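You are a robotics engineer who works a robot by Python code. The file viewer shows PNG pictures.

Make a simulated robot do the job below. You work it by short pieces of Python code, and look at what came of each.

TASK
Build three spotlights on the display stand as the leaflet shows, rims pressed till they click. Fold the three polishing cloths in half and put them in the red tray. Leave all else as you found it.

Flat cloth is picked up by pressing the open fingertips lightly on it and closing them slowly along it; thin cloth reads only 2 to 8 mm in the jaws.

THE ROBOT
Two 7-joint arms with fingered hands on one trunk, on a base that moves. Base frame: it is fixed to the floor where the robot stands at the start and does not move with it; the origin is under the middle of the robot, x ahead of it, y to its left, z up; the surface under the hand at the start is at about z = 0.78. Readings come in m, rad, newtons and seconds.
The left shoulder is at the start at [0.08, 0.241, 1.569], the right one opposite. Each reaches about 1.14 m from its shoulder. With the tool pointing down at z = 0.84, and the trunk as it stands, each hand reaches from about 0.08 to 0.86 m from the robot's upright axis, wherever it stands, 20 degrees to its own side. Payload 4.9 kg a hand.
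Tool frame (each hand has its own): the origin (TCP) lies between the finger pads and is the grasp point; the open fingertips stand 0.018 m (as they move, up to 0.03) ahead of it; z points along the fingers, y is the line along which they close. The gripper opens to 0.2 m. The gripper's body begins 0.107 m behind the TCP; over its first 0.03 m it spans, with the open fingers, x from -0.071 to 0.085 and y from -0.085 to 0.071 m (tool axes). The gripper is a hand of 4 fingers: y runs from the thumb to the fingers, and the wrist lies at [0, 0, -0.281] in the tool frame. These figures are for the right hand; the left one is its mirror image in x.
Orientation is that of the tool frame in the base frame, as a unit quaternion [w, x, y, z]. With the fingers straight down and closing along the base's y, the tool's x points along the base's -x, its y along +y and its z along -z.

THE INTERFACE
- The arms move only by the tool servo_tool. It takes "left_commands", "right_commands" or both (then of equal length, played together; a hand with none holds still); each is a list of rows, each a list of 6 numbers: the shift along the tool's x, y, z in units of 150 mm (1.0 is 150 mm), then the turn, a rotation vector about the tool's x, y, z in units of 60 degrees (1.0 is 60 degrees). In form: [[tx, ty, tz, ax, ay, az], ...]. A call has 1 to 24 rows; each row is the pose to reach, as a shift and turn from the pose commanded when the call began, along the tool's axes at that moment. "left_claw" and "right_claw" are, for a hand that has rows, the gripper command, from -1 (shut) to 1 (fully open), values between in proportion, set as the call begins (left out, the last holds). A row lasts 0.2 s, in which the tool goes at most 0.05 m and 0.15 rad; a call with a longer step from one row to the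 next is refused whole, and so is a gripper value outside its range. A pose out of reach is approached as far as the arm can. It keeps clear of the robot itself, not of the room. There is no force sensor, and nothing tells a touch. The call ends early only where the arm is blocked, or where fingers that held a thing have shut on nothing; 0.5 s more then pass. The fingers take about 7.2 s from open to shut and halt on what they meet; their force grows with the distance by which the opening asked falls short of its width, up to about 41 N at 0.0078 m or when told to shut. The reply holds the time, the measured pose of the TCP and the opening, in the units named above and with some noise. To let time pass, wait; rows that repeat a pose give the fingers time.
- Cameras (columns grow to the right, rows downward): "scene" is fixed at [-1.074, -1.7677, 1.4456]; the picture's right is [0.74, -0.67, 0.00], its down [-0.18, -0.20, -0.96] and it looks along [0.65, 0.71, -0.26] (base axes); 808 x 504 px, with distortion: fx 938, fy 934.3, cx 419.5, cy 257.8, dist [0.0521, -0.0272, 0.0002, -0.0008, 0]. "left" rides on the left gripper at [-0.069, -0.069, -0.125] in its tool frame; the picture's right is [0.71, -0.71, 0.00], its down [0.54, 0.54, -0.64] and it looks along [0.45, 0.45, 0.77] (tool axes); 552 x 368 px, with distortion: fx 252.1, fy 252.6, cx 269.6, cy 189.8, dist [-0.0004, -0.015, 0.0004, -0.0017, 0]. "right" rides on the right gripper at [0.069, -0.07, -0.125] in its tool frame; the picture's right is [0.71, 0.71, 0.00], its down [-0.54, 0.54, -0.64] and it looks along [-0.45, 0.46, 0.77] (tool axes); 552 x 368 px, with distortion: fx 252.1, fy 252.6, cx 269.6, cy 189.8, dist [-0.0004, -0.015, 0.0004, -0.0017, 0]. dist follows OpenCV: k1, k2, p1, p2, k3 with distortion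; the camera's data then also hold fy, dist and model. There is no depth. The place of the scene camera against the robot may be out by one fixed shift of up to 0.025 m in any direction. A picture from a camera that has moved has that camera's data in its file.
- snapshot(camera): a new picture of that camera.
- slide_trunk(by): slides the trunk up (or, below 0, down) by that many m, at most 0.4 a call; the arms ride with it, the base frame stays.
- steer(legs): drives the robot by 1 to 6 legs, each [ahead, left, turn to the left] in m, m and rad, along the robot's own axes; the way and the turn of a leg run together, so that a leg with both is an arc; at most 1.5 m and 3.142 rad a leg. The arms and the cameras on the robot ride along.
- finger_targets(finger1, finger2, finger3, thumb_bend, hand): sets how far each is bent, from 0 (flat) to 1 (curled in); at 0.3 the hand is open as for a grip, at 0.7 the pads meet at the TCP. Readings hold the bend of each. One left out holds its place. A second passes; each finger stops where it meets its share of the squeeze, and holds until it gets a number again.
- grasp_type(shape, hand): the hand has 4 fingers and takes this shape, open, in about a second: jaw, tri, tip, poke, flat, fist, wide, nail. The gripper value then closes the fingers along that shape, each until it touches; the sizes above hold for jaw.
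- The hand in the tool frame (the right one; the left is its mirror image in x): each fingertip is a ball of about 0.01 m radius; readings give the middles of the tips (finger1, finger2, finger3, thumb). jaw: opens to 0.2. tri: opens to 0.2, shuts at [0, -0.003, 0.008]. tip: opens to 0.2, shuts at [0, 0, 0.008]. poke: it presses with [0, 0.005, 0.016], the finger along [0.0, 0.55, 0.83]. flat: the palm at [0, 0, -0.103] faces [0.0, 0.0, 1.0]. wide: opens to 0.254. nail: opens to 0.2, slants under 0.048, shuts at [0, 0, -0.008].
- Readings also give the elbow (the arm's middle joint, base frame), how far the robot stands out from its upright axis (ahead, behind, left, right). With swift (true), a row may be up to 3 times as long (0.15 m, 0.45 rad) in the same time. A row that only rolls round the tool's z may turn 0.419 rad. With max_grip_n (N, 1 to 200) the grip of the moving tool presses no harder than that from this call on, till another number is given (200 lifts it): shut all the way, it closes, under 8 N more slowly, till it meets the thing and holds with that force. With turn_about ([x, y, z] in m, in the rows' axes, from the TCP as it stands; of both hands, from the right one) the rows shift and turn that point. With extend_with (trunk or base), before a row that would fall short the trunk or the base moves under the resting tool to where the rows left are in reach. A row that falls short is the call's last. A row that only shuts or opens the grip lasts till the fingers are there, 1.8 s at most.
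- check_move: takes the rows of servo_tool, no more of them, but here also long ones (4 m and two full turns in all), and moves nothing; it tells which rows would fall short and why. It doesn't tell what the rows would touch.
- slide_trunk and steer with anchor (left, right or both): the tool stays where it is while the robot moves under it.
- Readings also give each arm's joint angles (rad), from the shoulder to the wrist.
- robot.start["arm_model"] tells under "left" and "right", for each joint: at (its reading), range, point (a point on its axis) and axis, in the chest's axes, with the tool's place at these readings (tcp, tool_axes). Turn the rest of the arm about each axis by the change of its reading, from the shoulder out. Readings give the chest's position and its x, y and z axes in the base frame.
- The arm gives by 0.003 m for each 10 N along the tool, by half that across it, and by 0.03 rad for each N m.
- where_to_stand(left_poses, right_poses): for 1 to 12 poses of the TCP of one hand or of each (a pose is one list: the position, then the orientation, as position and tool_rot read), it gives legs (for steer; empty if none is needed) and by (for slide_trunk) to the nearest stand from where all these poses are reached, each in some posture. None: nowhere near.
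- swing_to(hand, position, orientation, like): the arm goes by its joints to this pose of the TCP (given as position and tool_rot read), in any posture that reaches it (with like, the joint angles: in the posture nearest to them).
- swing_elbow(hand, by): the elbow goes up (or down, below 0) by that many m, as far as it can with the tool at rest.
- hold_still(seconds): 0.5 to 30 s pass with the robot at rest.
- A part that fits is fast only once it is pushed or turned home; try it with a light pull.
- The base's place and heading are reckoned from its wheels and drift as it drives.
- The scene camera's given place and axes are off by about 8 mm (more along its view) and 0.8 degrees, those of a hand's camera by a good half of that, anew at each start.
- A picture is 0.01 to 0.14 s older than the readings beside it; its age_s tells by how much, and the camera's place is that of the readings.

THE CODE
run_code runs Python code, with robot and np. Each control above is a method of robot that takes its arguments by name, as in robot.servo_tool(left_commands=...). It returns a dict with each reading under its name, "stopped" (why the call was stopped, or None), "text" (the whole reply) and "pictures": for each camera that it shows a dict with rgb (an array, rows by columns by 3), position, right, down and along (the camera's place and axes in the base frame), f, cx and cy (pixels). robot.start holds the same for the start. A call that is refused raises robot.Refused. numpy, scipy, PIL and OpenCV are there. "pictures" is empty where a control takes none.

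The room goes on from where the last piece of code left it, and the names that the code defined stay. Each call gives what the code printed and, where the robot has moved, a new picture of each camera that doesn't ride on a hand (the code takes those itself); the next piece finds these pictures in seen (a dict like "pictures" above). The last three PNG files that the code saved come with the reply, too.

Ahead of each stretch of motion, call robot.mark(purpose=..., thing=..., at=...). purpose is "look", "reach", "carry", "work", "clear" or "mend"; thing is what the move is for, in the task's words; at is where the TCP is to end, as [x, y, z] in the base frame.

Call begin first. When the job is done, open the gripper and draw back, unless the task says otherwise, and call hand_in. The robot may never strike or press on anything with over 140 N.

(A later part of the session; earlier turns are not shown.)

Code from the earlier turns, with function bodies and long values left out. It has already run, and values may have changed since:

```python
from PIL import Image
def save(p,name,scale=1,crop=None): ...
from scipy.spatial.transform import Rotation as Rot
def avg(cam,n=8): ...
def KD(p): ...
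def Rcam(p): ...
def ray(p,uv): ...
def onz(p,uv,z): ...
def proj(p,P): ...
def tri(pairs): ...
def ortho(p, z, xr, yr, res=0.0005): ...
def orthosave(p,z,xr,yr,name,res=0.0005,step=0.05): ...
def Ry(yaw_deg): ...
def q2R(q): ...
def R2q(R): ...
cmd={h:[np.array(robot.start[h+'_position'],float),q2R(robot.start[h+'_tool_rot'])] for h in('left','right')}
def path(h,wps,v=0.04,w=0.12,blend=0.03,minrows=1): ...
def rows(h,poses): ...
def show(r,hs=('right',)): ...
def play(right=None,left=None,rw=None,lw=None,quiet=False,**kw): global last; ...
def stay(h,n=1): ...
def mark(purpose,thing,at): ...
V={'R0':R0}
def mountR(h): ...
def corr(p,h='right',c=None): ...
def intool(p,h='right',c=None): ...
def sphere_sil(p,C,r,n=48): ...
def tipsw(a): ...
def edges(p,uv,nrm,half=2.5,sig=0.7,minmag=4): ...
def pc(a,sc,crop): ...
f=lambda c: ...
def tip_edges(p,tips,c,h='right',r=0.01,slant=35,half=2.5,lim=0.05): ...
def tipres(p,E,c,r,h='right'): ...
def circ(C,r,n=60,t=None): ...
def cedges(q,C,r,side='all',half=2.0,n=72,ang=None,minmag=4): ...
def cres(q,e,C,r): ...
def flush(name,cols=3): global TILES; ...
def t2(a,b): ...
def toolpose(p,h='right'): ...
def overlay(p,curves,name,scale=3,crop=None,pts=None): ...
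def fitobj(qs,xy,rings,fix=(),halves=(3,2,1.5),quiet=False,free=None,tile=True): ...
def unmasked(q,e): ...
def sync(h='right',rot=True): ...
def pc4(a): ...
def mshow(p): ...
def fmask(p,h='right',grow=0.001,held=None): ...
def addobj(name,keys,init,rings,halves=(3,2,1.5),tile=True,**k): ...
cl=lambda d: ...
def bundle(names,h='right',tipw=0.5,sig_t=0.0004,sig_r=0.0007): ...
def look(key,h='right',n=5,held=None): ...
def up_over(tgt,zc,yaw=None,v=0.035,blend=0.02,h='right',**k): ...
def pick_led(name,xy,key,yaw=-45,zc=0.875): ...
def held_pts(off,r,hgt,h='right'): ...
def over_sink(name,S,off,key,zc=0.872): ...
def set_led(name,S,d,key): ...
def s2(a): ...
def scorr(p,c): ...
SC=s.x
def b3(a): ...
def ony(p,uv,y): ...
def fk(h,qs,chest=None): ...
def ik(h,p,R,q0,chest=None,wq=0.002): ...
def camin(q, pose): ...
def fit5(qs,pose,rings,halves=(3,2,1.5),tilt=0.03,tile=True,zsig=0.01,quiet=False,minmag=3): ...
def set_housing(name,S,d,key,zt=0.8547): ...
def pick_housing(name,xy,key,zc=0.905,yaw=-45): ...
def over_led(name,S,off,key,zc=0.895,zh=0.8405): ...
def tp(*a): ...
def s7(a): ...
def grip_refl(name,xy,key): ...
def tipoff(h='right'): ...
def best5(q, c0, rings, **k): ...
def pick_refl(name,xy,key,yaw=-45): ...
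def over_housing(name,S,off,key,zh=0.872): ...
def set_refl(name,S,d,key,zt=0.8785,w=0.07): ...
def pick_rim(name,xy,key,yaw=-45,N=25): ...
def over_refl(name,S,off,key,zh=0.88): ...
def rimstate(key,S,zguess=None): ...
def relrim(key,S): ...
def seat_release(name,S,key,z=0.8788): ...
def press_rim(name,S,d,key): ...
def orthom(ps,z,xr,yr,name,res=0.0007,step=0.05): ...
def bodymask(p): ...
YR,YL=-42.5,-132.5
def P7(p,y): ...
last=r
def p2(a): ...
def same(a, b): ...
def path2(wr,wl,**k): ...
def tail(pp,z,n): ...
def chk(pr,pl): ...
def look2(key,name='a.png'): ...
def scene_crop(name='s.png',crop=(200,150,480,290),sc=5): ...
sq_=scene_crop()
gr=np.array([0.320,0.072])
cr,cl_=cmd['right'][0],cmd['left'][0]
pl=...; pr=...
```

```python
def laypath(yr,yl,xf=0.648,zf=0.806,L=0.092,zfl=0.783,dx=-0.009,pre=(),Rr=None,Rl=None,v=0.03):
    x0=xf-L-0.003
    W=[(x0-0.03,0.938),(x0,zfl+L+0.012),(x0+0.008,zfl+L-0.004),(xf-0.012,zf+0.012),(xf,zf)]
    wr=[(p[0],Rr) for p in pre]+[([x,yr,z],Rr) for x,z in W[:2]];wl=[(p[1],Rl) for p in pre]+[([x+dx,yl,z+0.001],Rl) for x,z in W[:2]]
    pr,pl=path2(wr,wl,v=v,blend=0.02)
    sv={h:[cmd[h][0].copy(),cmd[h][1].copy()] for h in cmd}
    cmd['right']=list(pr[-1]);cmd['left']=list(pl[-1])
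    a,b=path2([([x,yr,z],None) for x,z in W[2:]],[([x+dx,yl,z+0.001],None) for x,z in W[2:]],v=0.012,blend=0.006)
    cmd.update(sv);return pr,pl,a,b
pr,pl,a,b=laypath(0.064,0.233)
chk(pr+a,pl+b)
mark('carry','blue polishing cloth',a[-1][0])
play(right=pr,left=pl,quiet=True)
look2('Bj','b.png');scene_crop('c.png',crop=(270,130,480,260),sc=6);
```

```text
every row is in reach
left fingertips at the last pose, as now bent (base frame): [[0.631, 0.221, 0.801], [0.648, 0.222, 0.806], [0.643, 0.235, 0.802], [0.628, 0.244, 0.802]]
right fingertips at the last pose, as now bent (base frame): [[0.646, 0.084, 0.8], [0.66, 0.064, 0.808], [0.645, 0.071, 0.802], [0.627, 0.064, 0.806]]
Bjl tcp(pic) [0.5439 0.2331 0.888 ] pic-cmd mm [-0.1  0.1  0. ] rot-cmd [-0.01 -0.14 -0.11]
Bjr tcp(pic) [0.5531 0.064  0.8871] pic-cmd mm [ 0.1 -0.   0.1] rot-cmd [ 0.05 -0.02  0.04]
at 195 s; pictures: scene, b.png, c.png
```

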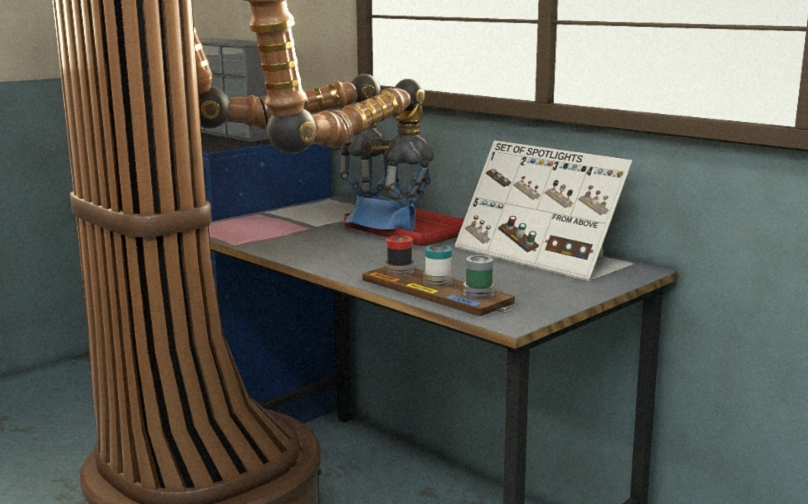

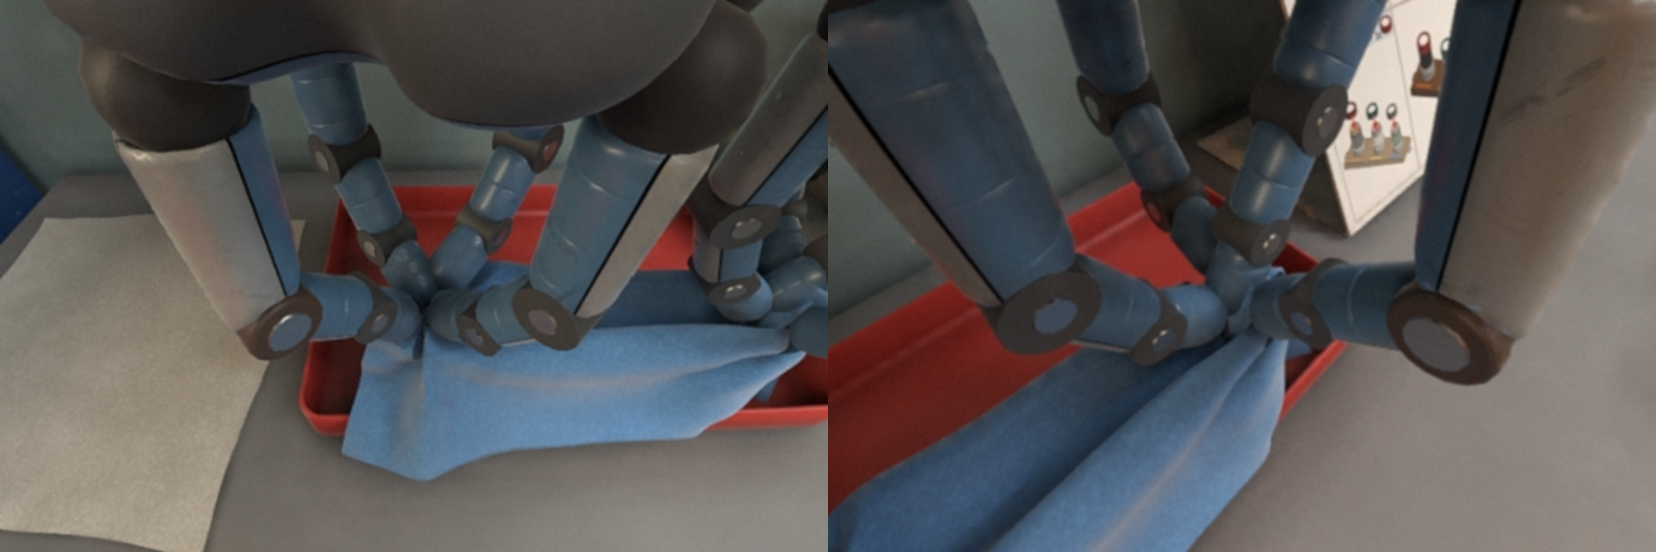

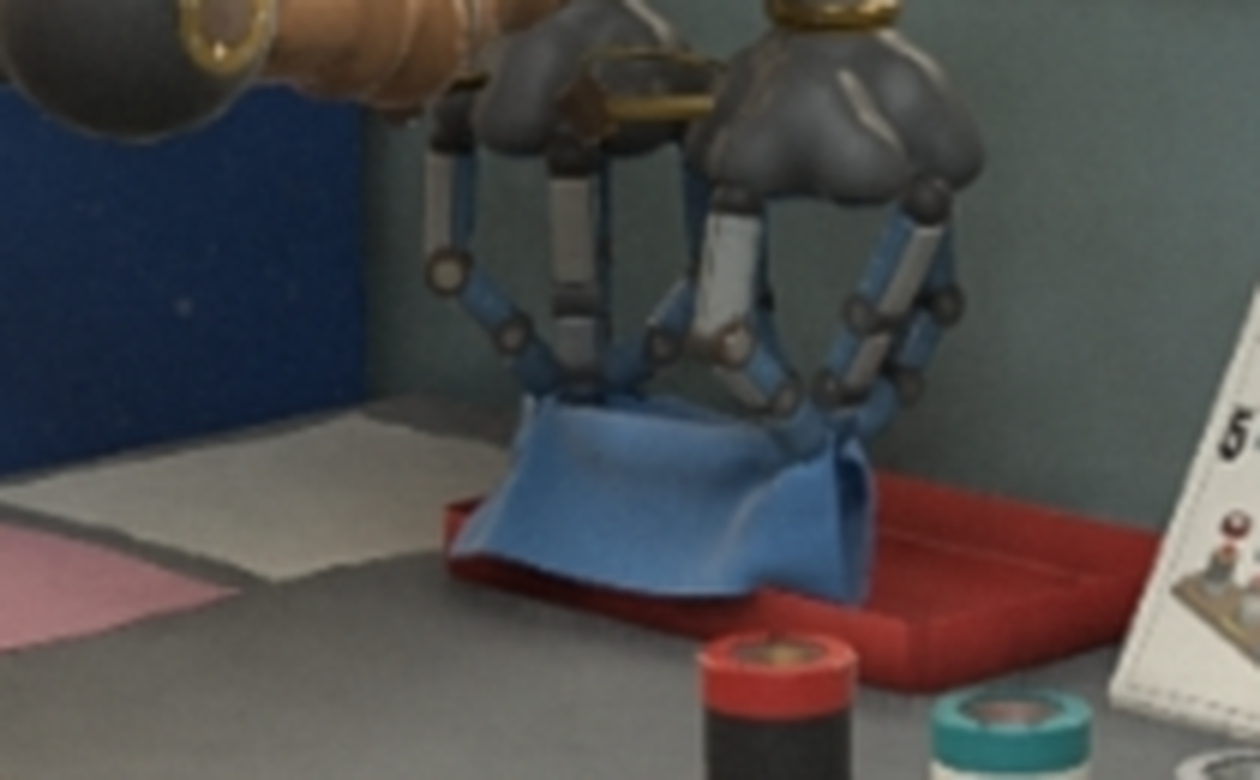

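```python
W=[(0.59,0.871),(0.632,0.832),(0.648,0.807)]
a,b=path2([([x,0.064,z],None) for x,z in W],[([x-0.009,0.233,z+0.001],None) for x,z in W],v=0.012,blend=0.008)
play(right=a,left=b)
look2('Bk','a.png');scene_crop('s.png',crop=(300,150,480,260),sc=7);
```

```text
right t 197.8 pos [0.6469 0.065  0.8087] err mm [-1.1  1.   1.7] rot err deg [0.08 0.08 0.09] w 0.0311 stop None
   tips [[0.0189, -0.0002, 0.0073], [-0.0009, 0.0122, -0.001], [0.007, -0.002, 0.0046], [-0.0006, -0.0199, 0.0014]] bend [0.67, 0.72, 0.73, 0.62]
left t 197.8 pos [0.6393 0.2333 0.8078] err mm [ 0.3  0.3 -0.2] rot err deg [ 0.05 -0.1  -0.11] w 0.0206 stop None
   tips [[-0.0153, 0.0017, 0.0061], [-0.0017, 0.0137, 0.0016], [0.0046, 0.0016, 0.0046], [0.0001, -0.0165, 0.0048]] bend [0.69, 0.71, 0.72, 0.66]
Bkl tcp(pic) [0.639  0.2337 0.8082] pic-cmd mm [0.  0.7 0.2] rot-cmd [-0.01 -0.1  -0.12]
Bkr tcp(pic) [0.648  0.064  0.8082] pic-cmd mm [0.  0.  1.2] rot-cmd [0.07 0.04 0.06]
at 198 s; pictures: scene, a.png, s.png
```

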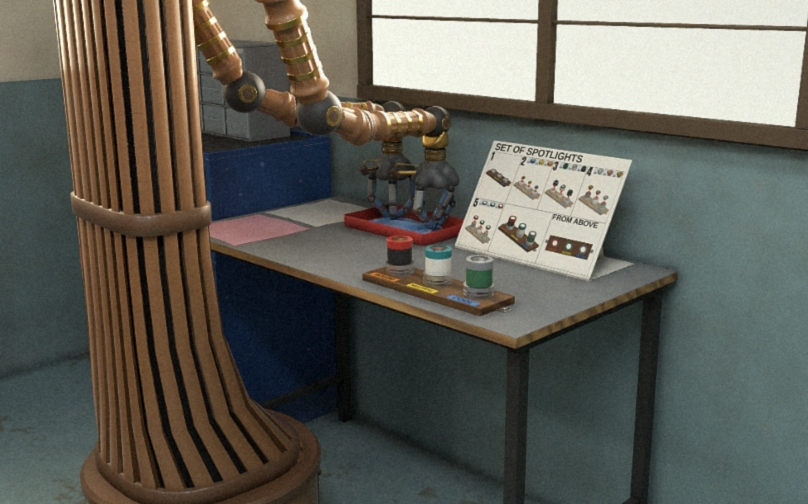

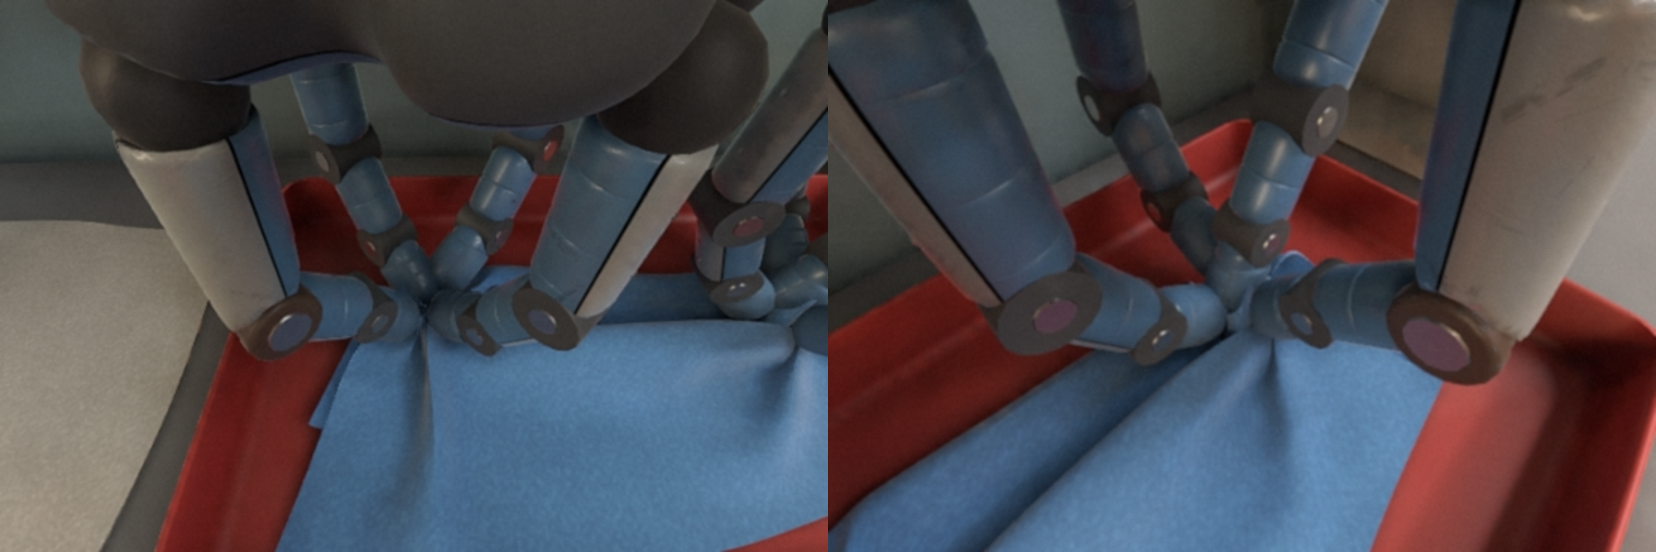

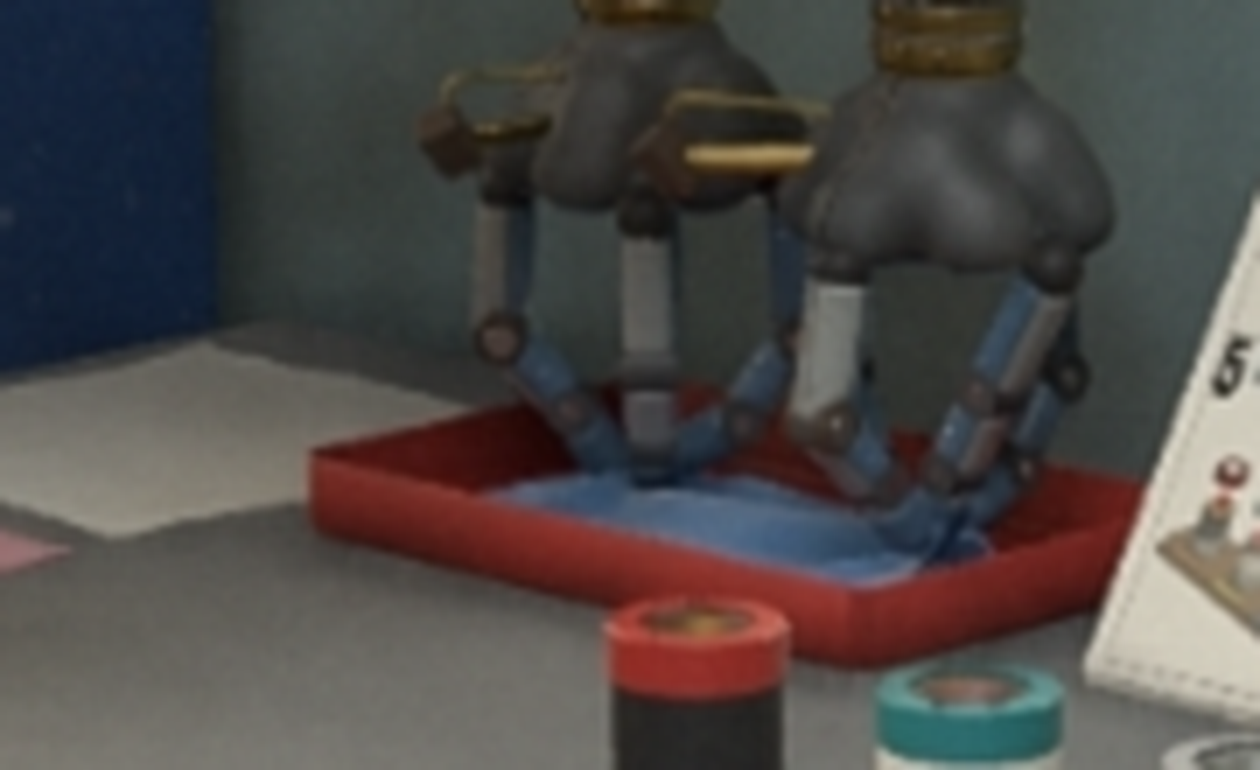

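```python
orthom([bodymask(V['Bkl']),bodymask(V['Bkr'])],0.787,(0.5,0.74),(-0.03,0.32),'a.png',0.0003,0.02)
Image.fromarray(V['Bkl']['rgb']).rotate(180).crop((130,170,380,368)).resize((1250,990),Image.BICUBIC).save('b.png')
Image.fromarray(V['Bkr']['rgb']).rotate(180).crop((200,120,500,368)).resize((1200,992),Image.BICUBIC).save('c.png')
```

```text
at 198 s; pictures: a.png, b.png, c.png
```

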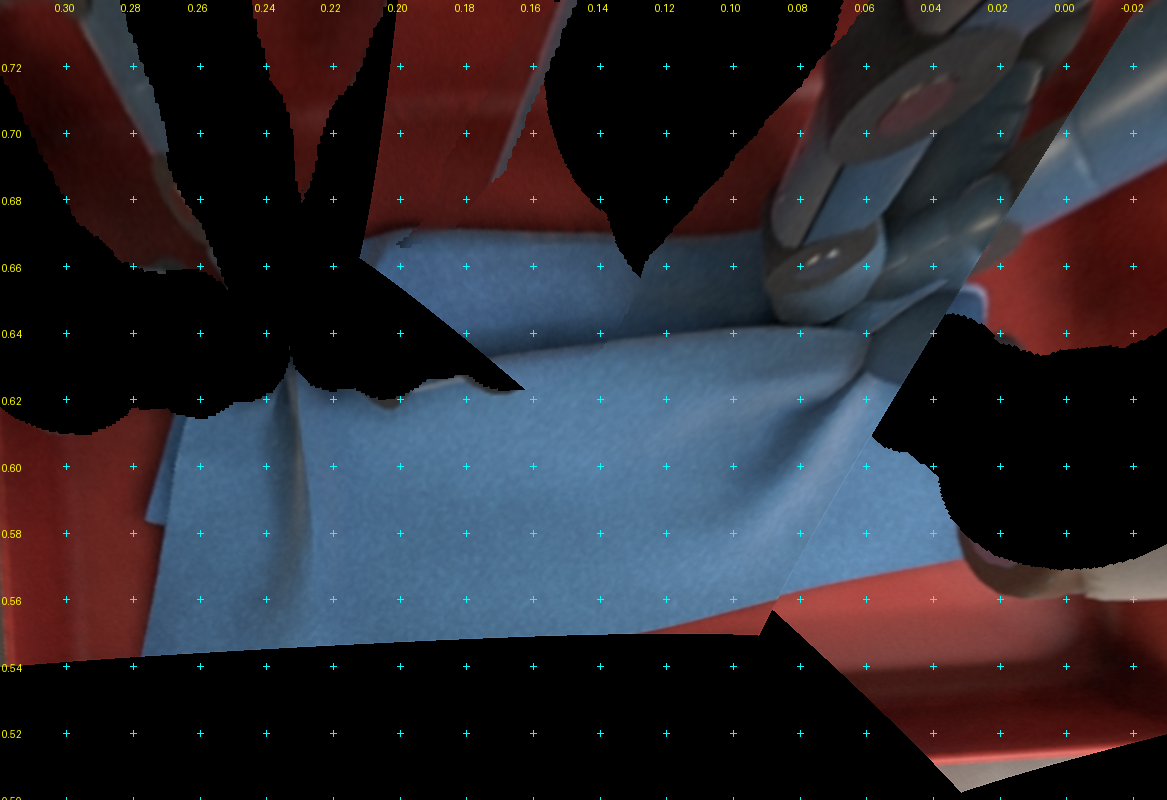

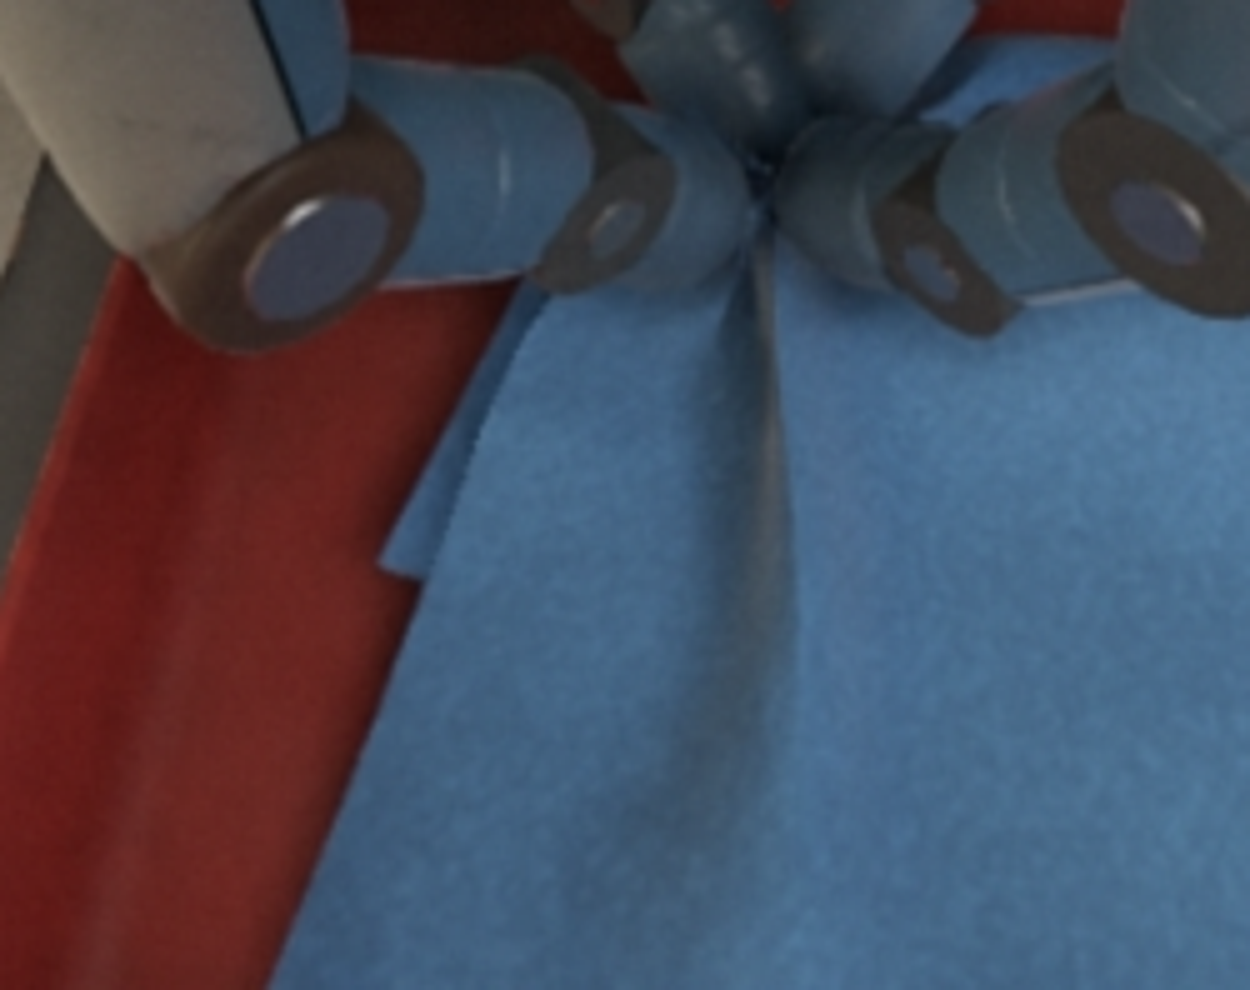

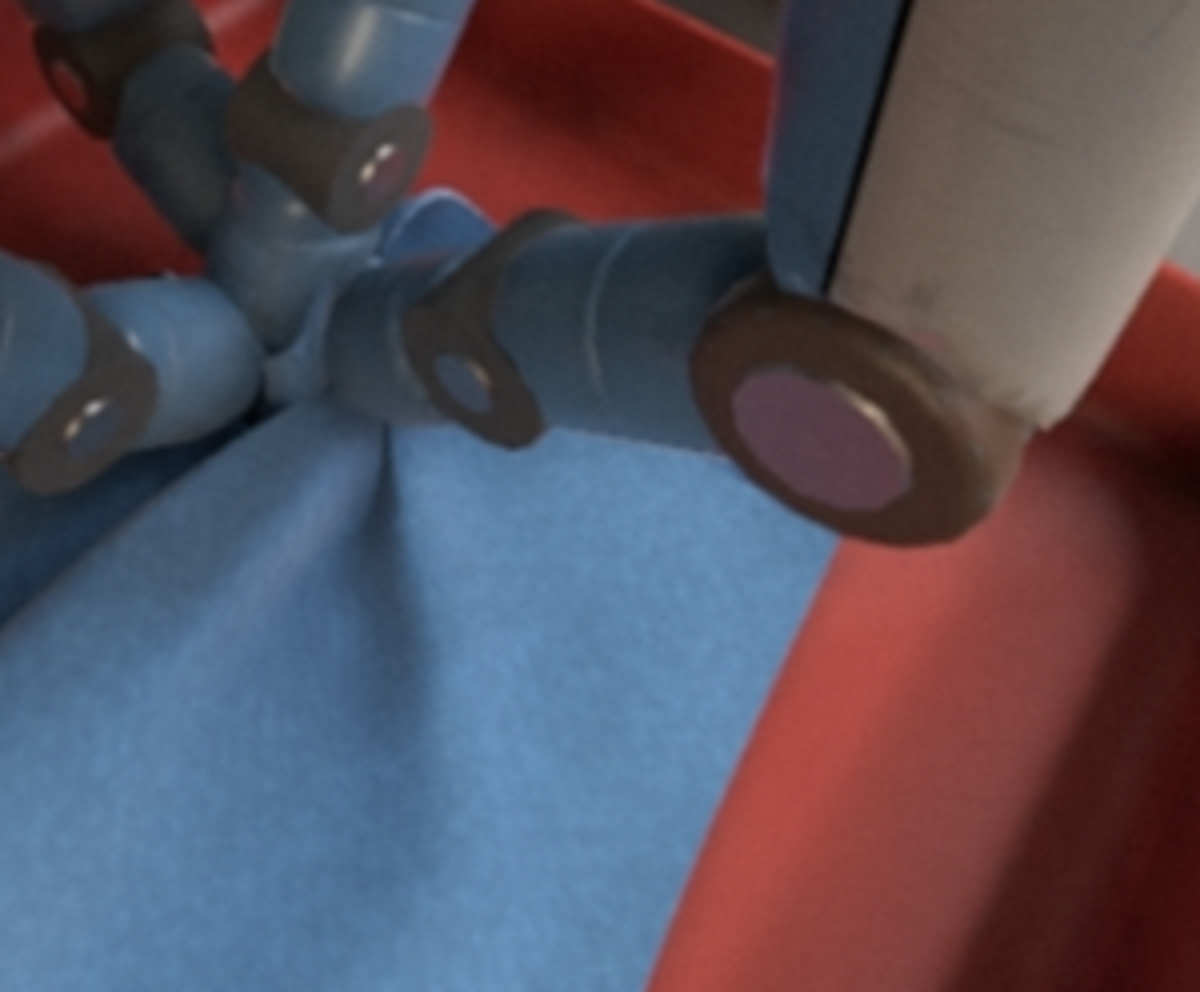

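```python
s_=avg('scene',10);a=np.clip(s_['rgb'].astype(float)*2.5,0,255).astype(np.uint8);s2_=dict(s_,rgb=a)
q=scorr(s2_,SC)
cs=[]
for x0 in(0.80,0.85,0.90):
    y=np.linspace(-0.6,0.7,60);cs.append(np.c_[x0-0.044*(y-0.15),y,0*y])
overlay(q,cs,'a.png',4,(300,360,620,504))
save(s_,'b.png',5,(330,60,600,200))
save(V['Bjl'],'c.png',2)
```

```text
at 198 s; pictures: a.png, b.png, c.png
```

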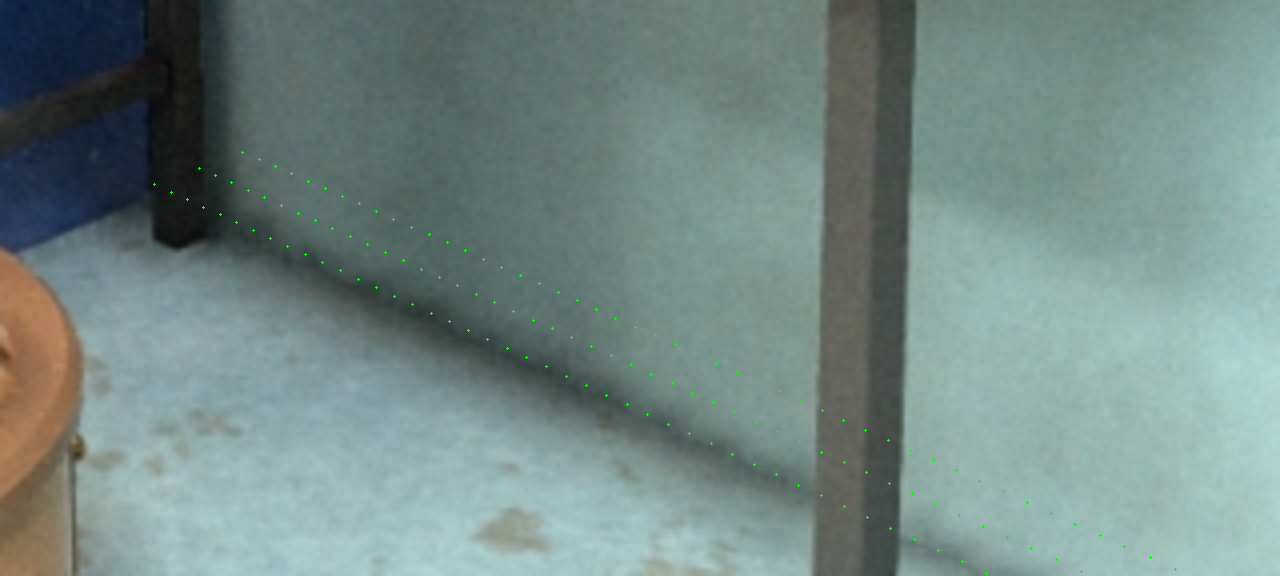

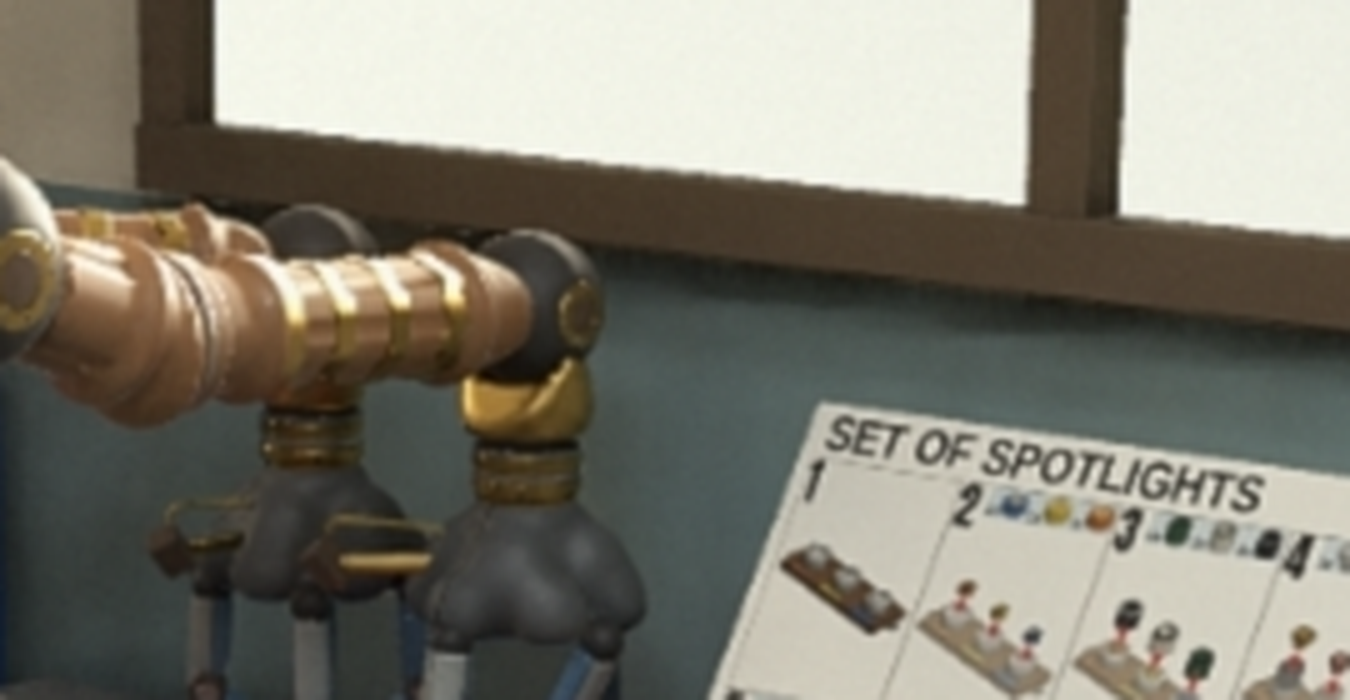

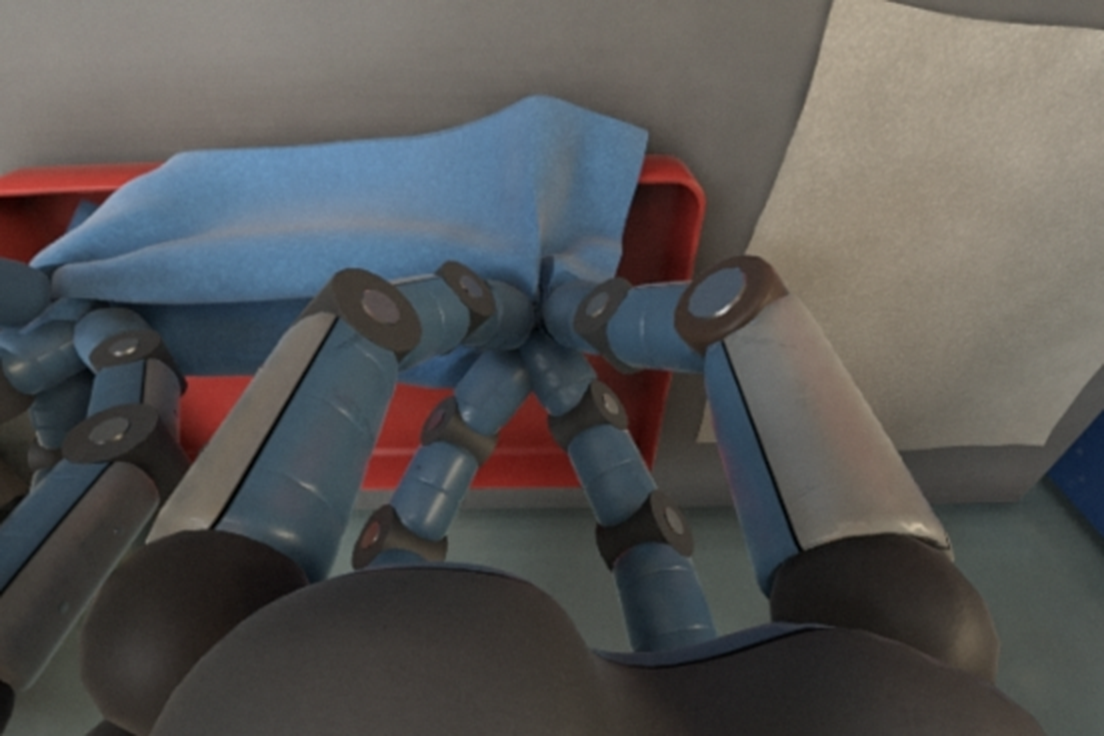

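```python
YRB=-87.5
def tilt(R,deg): return Rot.from_rotvec(np.radians(deg)*np.array([-0.05,0.9987,0])).as_matrix()@R
def both(W,yr=0.064,yl=0.233,dx=-0.009,YR_=None,YL_=None,**k):
    YR_=YRB if YR_ is None else YR_;YL_=YL if YL_ is None else YL_
    return path2([([x,yr,z],tilt(Ry(YR_),t)) for x,z,t in W],[([x+dx,yl,z+0.001],tilt(Ry(YL_),t)) for x,z,t in W],**k)
print(tilt(Ry(0),15)[:,2])
a,b=both([(0.60,0.858,7),(0.553,0.890,15),(0.556,0.872,15),(0.575,0.866,15),(0.607,0.866,15)],v=0.012,blend=0.006,w=0.06)
chk(a,b)
for h,p_ in(('right',a),('left',b)):
    q_,e=ik(h,p_[-1][0],p_[-1][1],np.array(last[h+'_joint angles']));print(np.round(q_,2),np.round(fk(h,q_)[2][5],3))
```

```text
[-0.25848287 -0.01294097 -0.96592916]
every row is in reach
left fingertips at the last pose, as now bent (base frame): [[0.588, 0.221, 0.863], [0.607, 0.222, 0.864], [0.6, 0.235, 0.861], [0.586, 0.244, 0.865]]
right fingertips at the last pose, as now bent (base frame): [[0.603, 0.084, 0.86], [0.619, 0.064, 0.865], [0.603, 0.071, 0.863], [0.586, 0.064, 0.871]]
[-0.28  0.38  0.23  1.23 -0.08 -1.86  0.02] [0.68  0.068 1.137]
[-0.41  0.46  0.06  1.1   0.07 -1.8  -0.38] [0.671 0.237 1.138]
at 198 s; pictures: scene
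```

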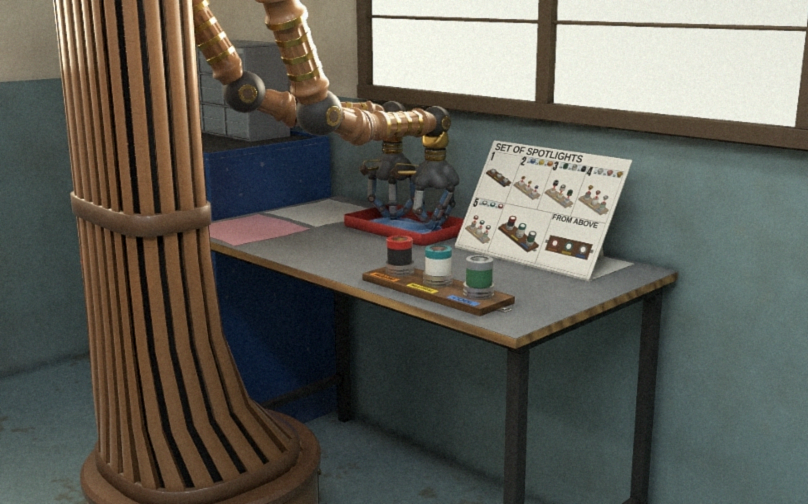

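```python
a,b=both([(0.605,0.858,7),(0.560,0.888,15)],v=0.014,blend=0.01,w=0.06)
mark('mend','blue polishing cloth',a[-1][0])
play(right=a,left=b)
look2('Bl','a.png');scene_crop('s.png',crop=(300,150,480,260),sc=7);
```

```text
right t 200.2 pos [0.5592 0.065  0.8888] err mm [-0.8  1.   0.8] rot err deg [ 0.12 -0.2   0.1 ] w 0.0311 stop None
   tips [[0.0189, -0.0002, 0.0073], [-0.0009, 0.0122, -0.001], [0.007, -0.002, 0.0046], [-0.0006, -0.0199, 0.0014]] bend [0.67, 0.72, 0.73, 0.62]
left t 200.2 pos [0.551  0.2324 0.8885] err mm [ 0.  -0.6 -0.5] rot err deg [ 0.05  0.04 -0.02] w 0.0206 stop None
   tips [[-0.0155, 0.0026, 0.0074], [-0.0017, 0.0137, 0.0016], [0.0046, 0.0016, 0.0046], [0.0001, -0.0165, 0.0048]] bend [0.69, 0.71, 0.72, 0.66]
Bll tcp(pic) [0.5507 0.2328 0.889 ] pic-cmd mm [-0.3 -0.2 -0. ] rot-cmd [-0.05  0.02  0.  ]
Blr tcp(pic) [0.5604 0.064  0.8881] pic-cmd mm [ 0.4 -0.   0.1] rot-cmd [ 0.08 -0.18  0.04]
at 200 s; pictures: scene, a.png, s.png
```

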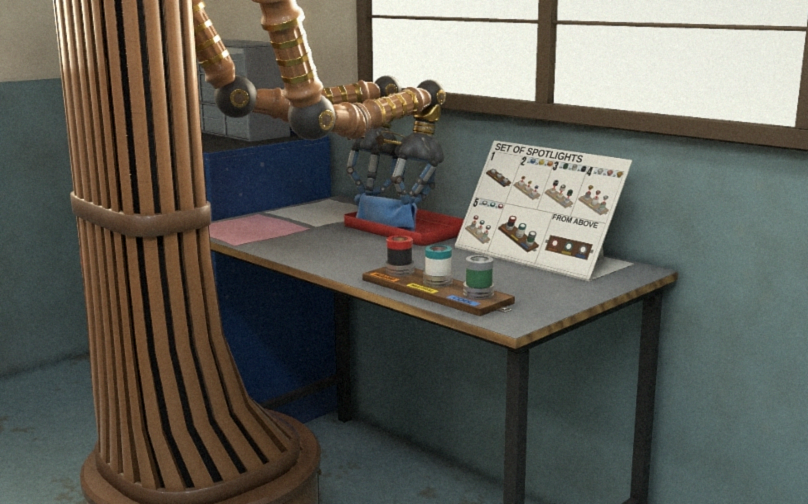

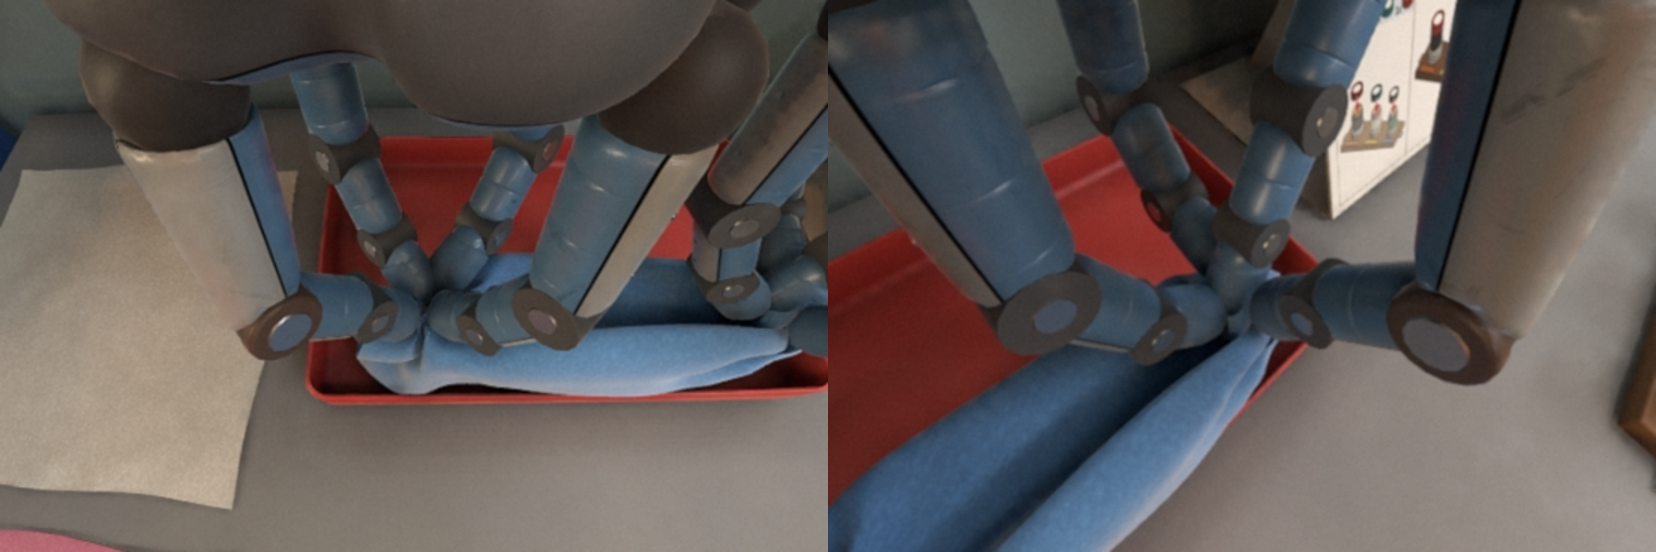

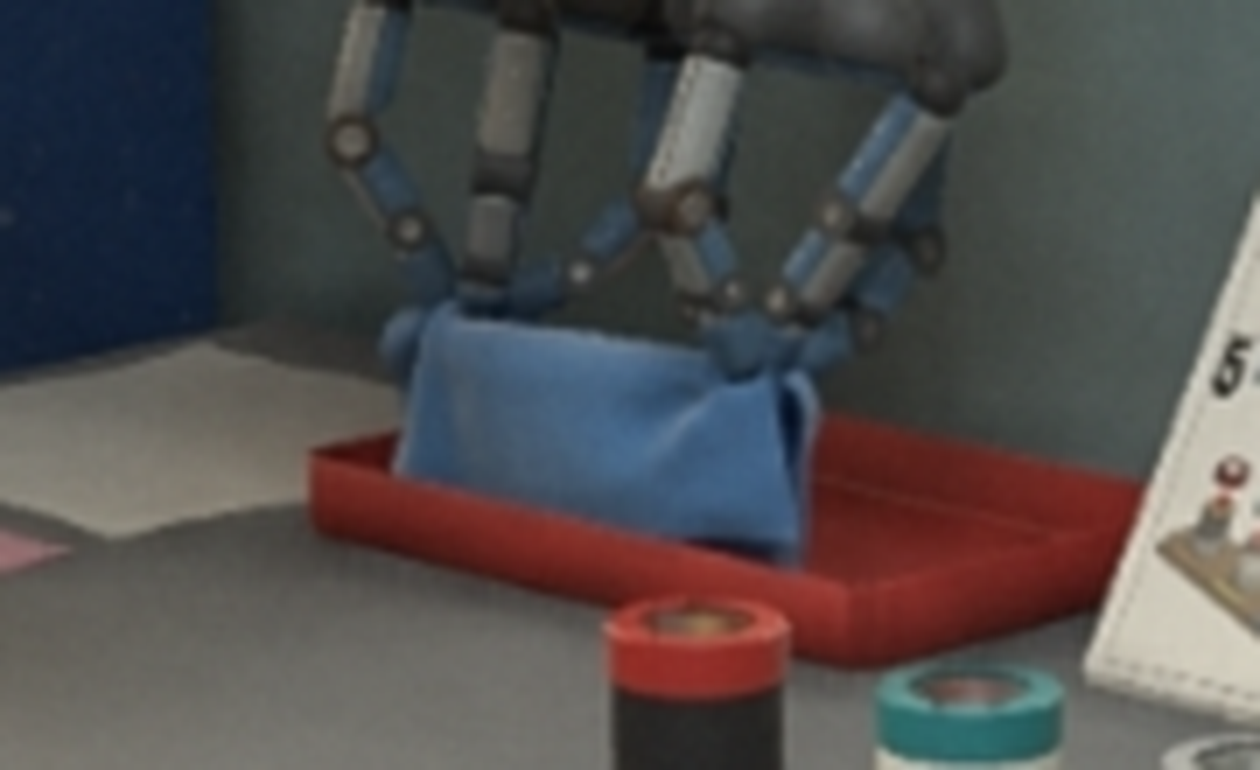

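```python
a,b=both([(0.561,0.870,15),(0.575,0.867,16),(0.598,0.865,17),(0.612,0.852,17)],v=0.009,blend=0.004,w=0.06)
mark('carry','blue polishing cloth',a[-1][0])
play(right=a,left=b)
look2('Bm','a.png');scene_crop('s.png',crop=(300,150,480,260),sc=7);
orthom([bodymask(V['Bml']),bodymask(V['Bmr'])],0.787,(0.5,0.74),(-0.03,0.32),'b.png',0.0003,0.02)
```

```text
right t 202.9 pos [0.6118 0.0648 0.8525] err mm [-0.2  0.8  0.5] rot err deg [-0.09 -0.15 -0.03] w 0.0311 stop None
   tips [[0.0189, -0.0002, 0.0073], [-0.0009, 0.0122, -0.001], [0.007, -0.002, 0.0046], [-0.0006, -0.0199, 0.0014]] bend [0.67, 0.72, 0.73, 0.62]
left t 202.9 pos [0.6036 0.2322 0.8522] err mm [ 0.6 -0.8 -0.8] rot err deg [ 0.2  -0.05  0.05] w 0.0206 stop None
   tips [[-0.0155, 0.0026, 0.0074], [-0.0017, 0.0137, 0.0016], [0.0046, 0.0016, 0.0046], [0.0001, -0.0165, 0.0048]] bend [0.69, 0.71, 0.72, 0.66]
Bml tcp(pic) [0.6031 0.2326 0.8529] pic-cmd mm [ 0.1 -0.4 -0.1] rot-cmd [ 0.09 -0.06 -0.06]
Bmr tcp(pic) [0.613  0.0638 0.8517] pic-cmd mm [ 1.  -0.2 -0.3] rot-cmd [-0.12 -0.15 -0.  ]
at 203 s; pictures: scene, a.png, s.png, b.png
```

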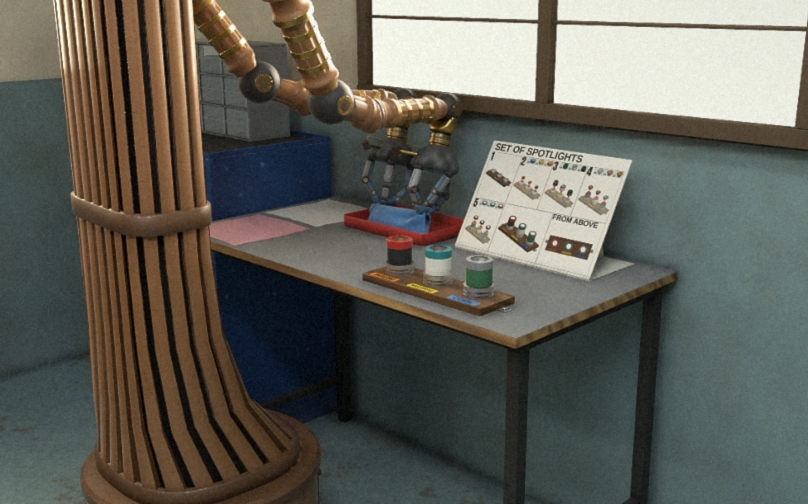

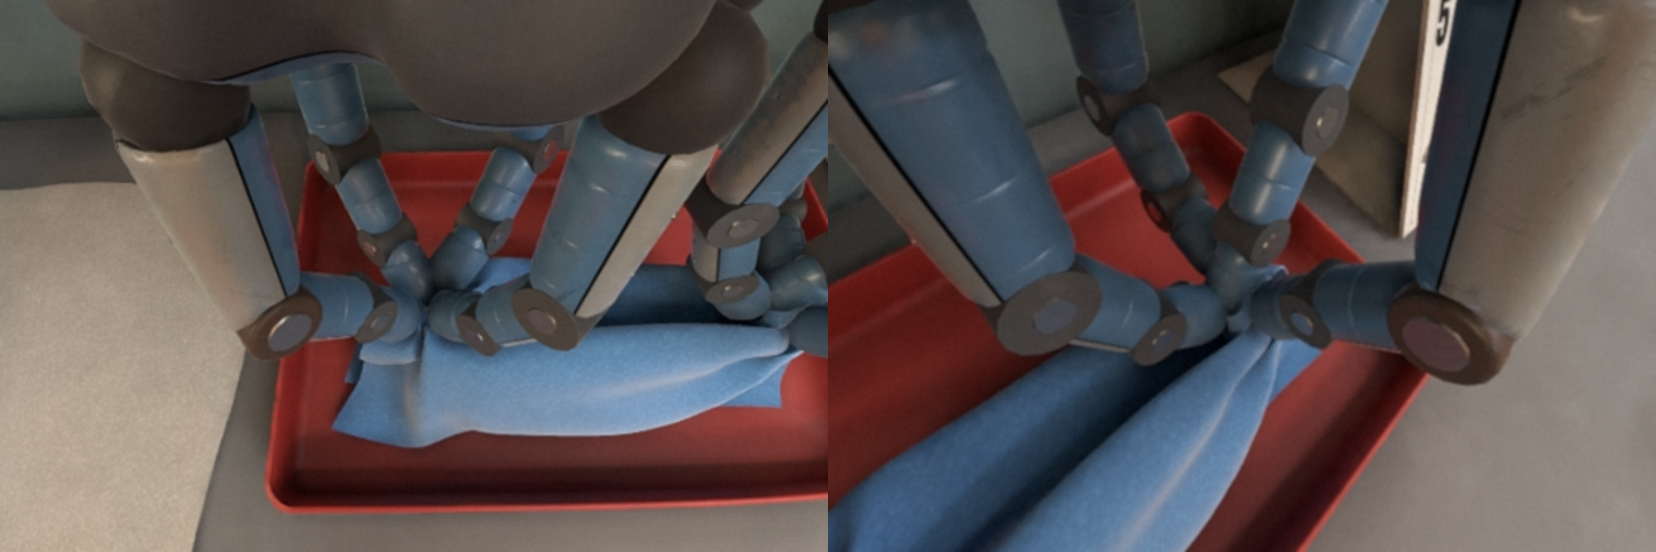

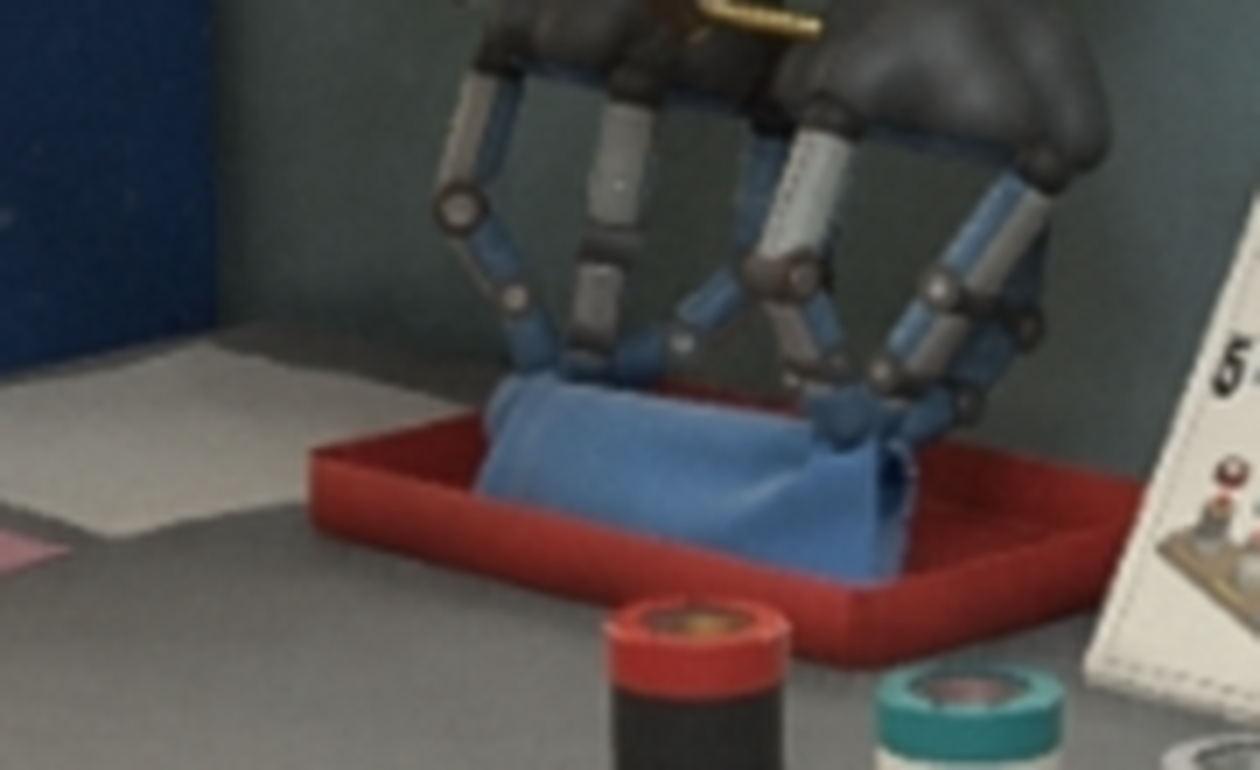

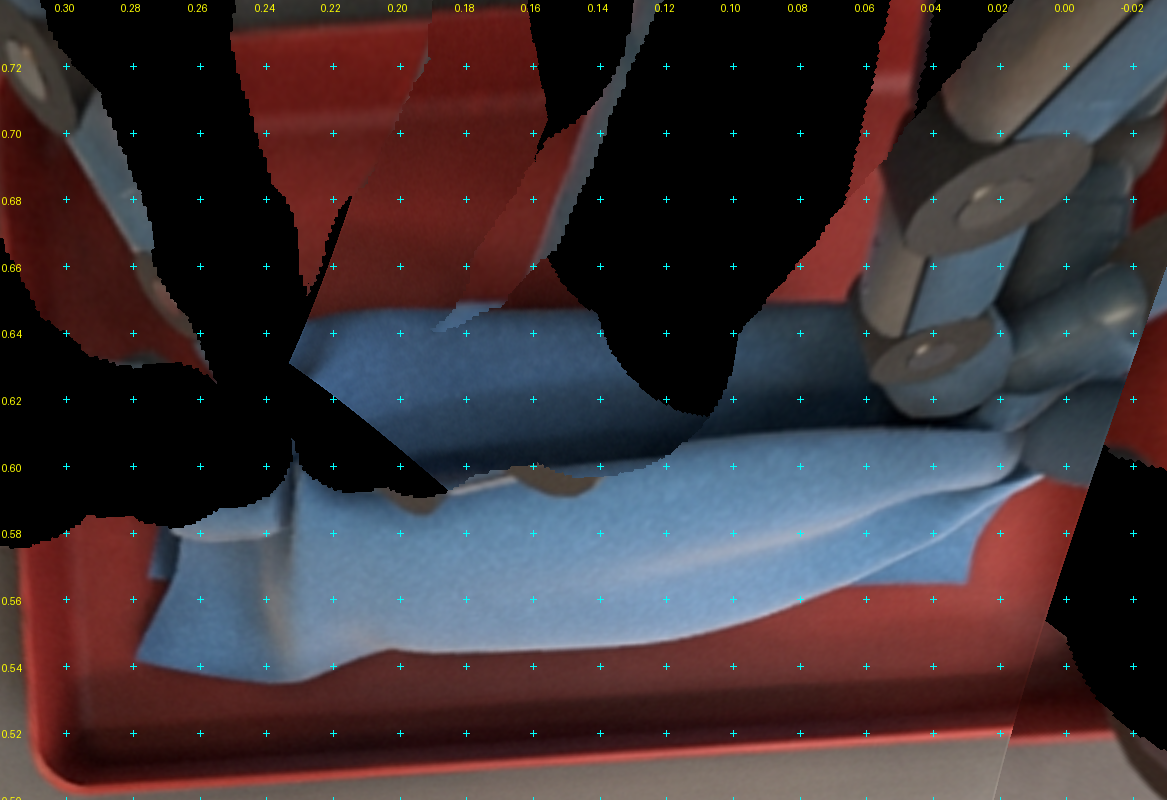

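```python
a,b=path2([([0.620,0.064,0.846],tilt(Ry(YRB),17)),([0.624,0.064,0.835],tilt(Ry(YRB),16))],[([0.622,0.235,0.851],tilt(Ry(YL),17)),([0.630,0.235,0.838],tilt(Ry(YL),15))],v=0.007,blend=0.004)
play(right=a,left=b)
look2('Bn','a.png')
orthom([bodymask(V['Bnl']),bodymask(V['Bnr'])],0.787,(0.5,0.74),(-0.03,0.32),'b.png',0.0003,0.02)
```

```text
right t 205.4 pos [0.6235 0.0648 0.8354] err mm [-0.5  0.8  0.4] rot err deg [ 0.03  0.18 -0.05] w 0.0311 stop None
   tips [[0.0189, -0.0002, 0.0073], [-0.0009, 0.0122, -0.001], [0.007, -0.002, 0.0046], [-0.0006, -0.0199, 0.0014]] bend [0.67, 0.72, 0.73, 0.62]
left t 205.4 pos [0.6301 0.2352 0.8382] err mm [0.1 0.2 0.2] rot err deg [ 0.04  0.02 -0.06] w 0.0206 stop None
   tips [[-0.0155, 0.0026, 0.0074], [-0.0017, 0.0137, 0.0016], [0.0046, 0.0016, 0.0046], [0.0001, -0.0165, 0.0048]] bend [0.69, 0.71, 0.72, 0.66]
Bnl tcp(pic) [0.6297 0.2359 0.8386] pic-cmd mm [-0.3  0.9  0.6] rot-cmd [-0.08  0.   -0.13]
Bnr tcp(pic) [0.6248 0.0639 0.8345] pic-cmd mm [ 0.8 -0.1 -0.5] rot-cmd [-0.09  0.23 -0.03]
at 206 s; pictures: scene, a.png, b.png
```

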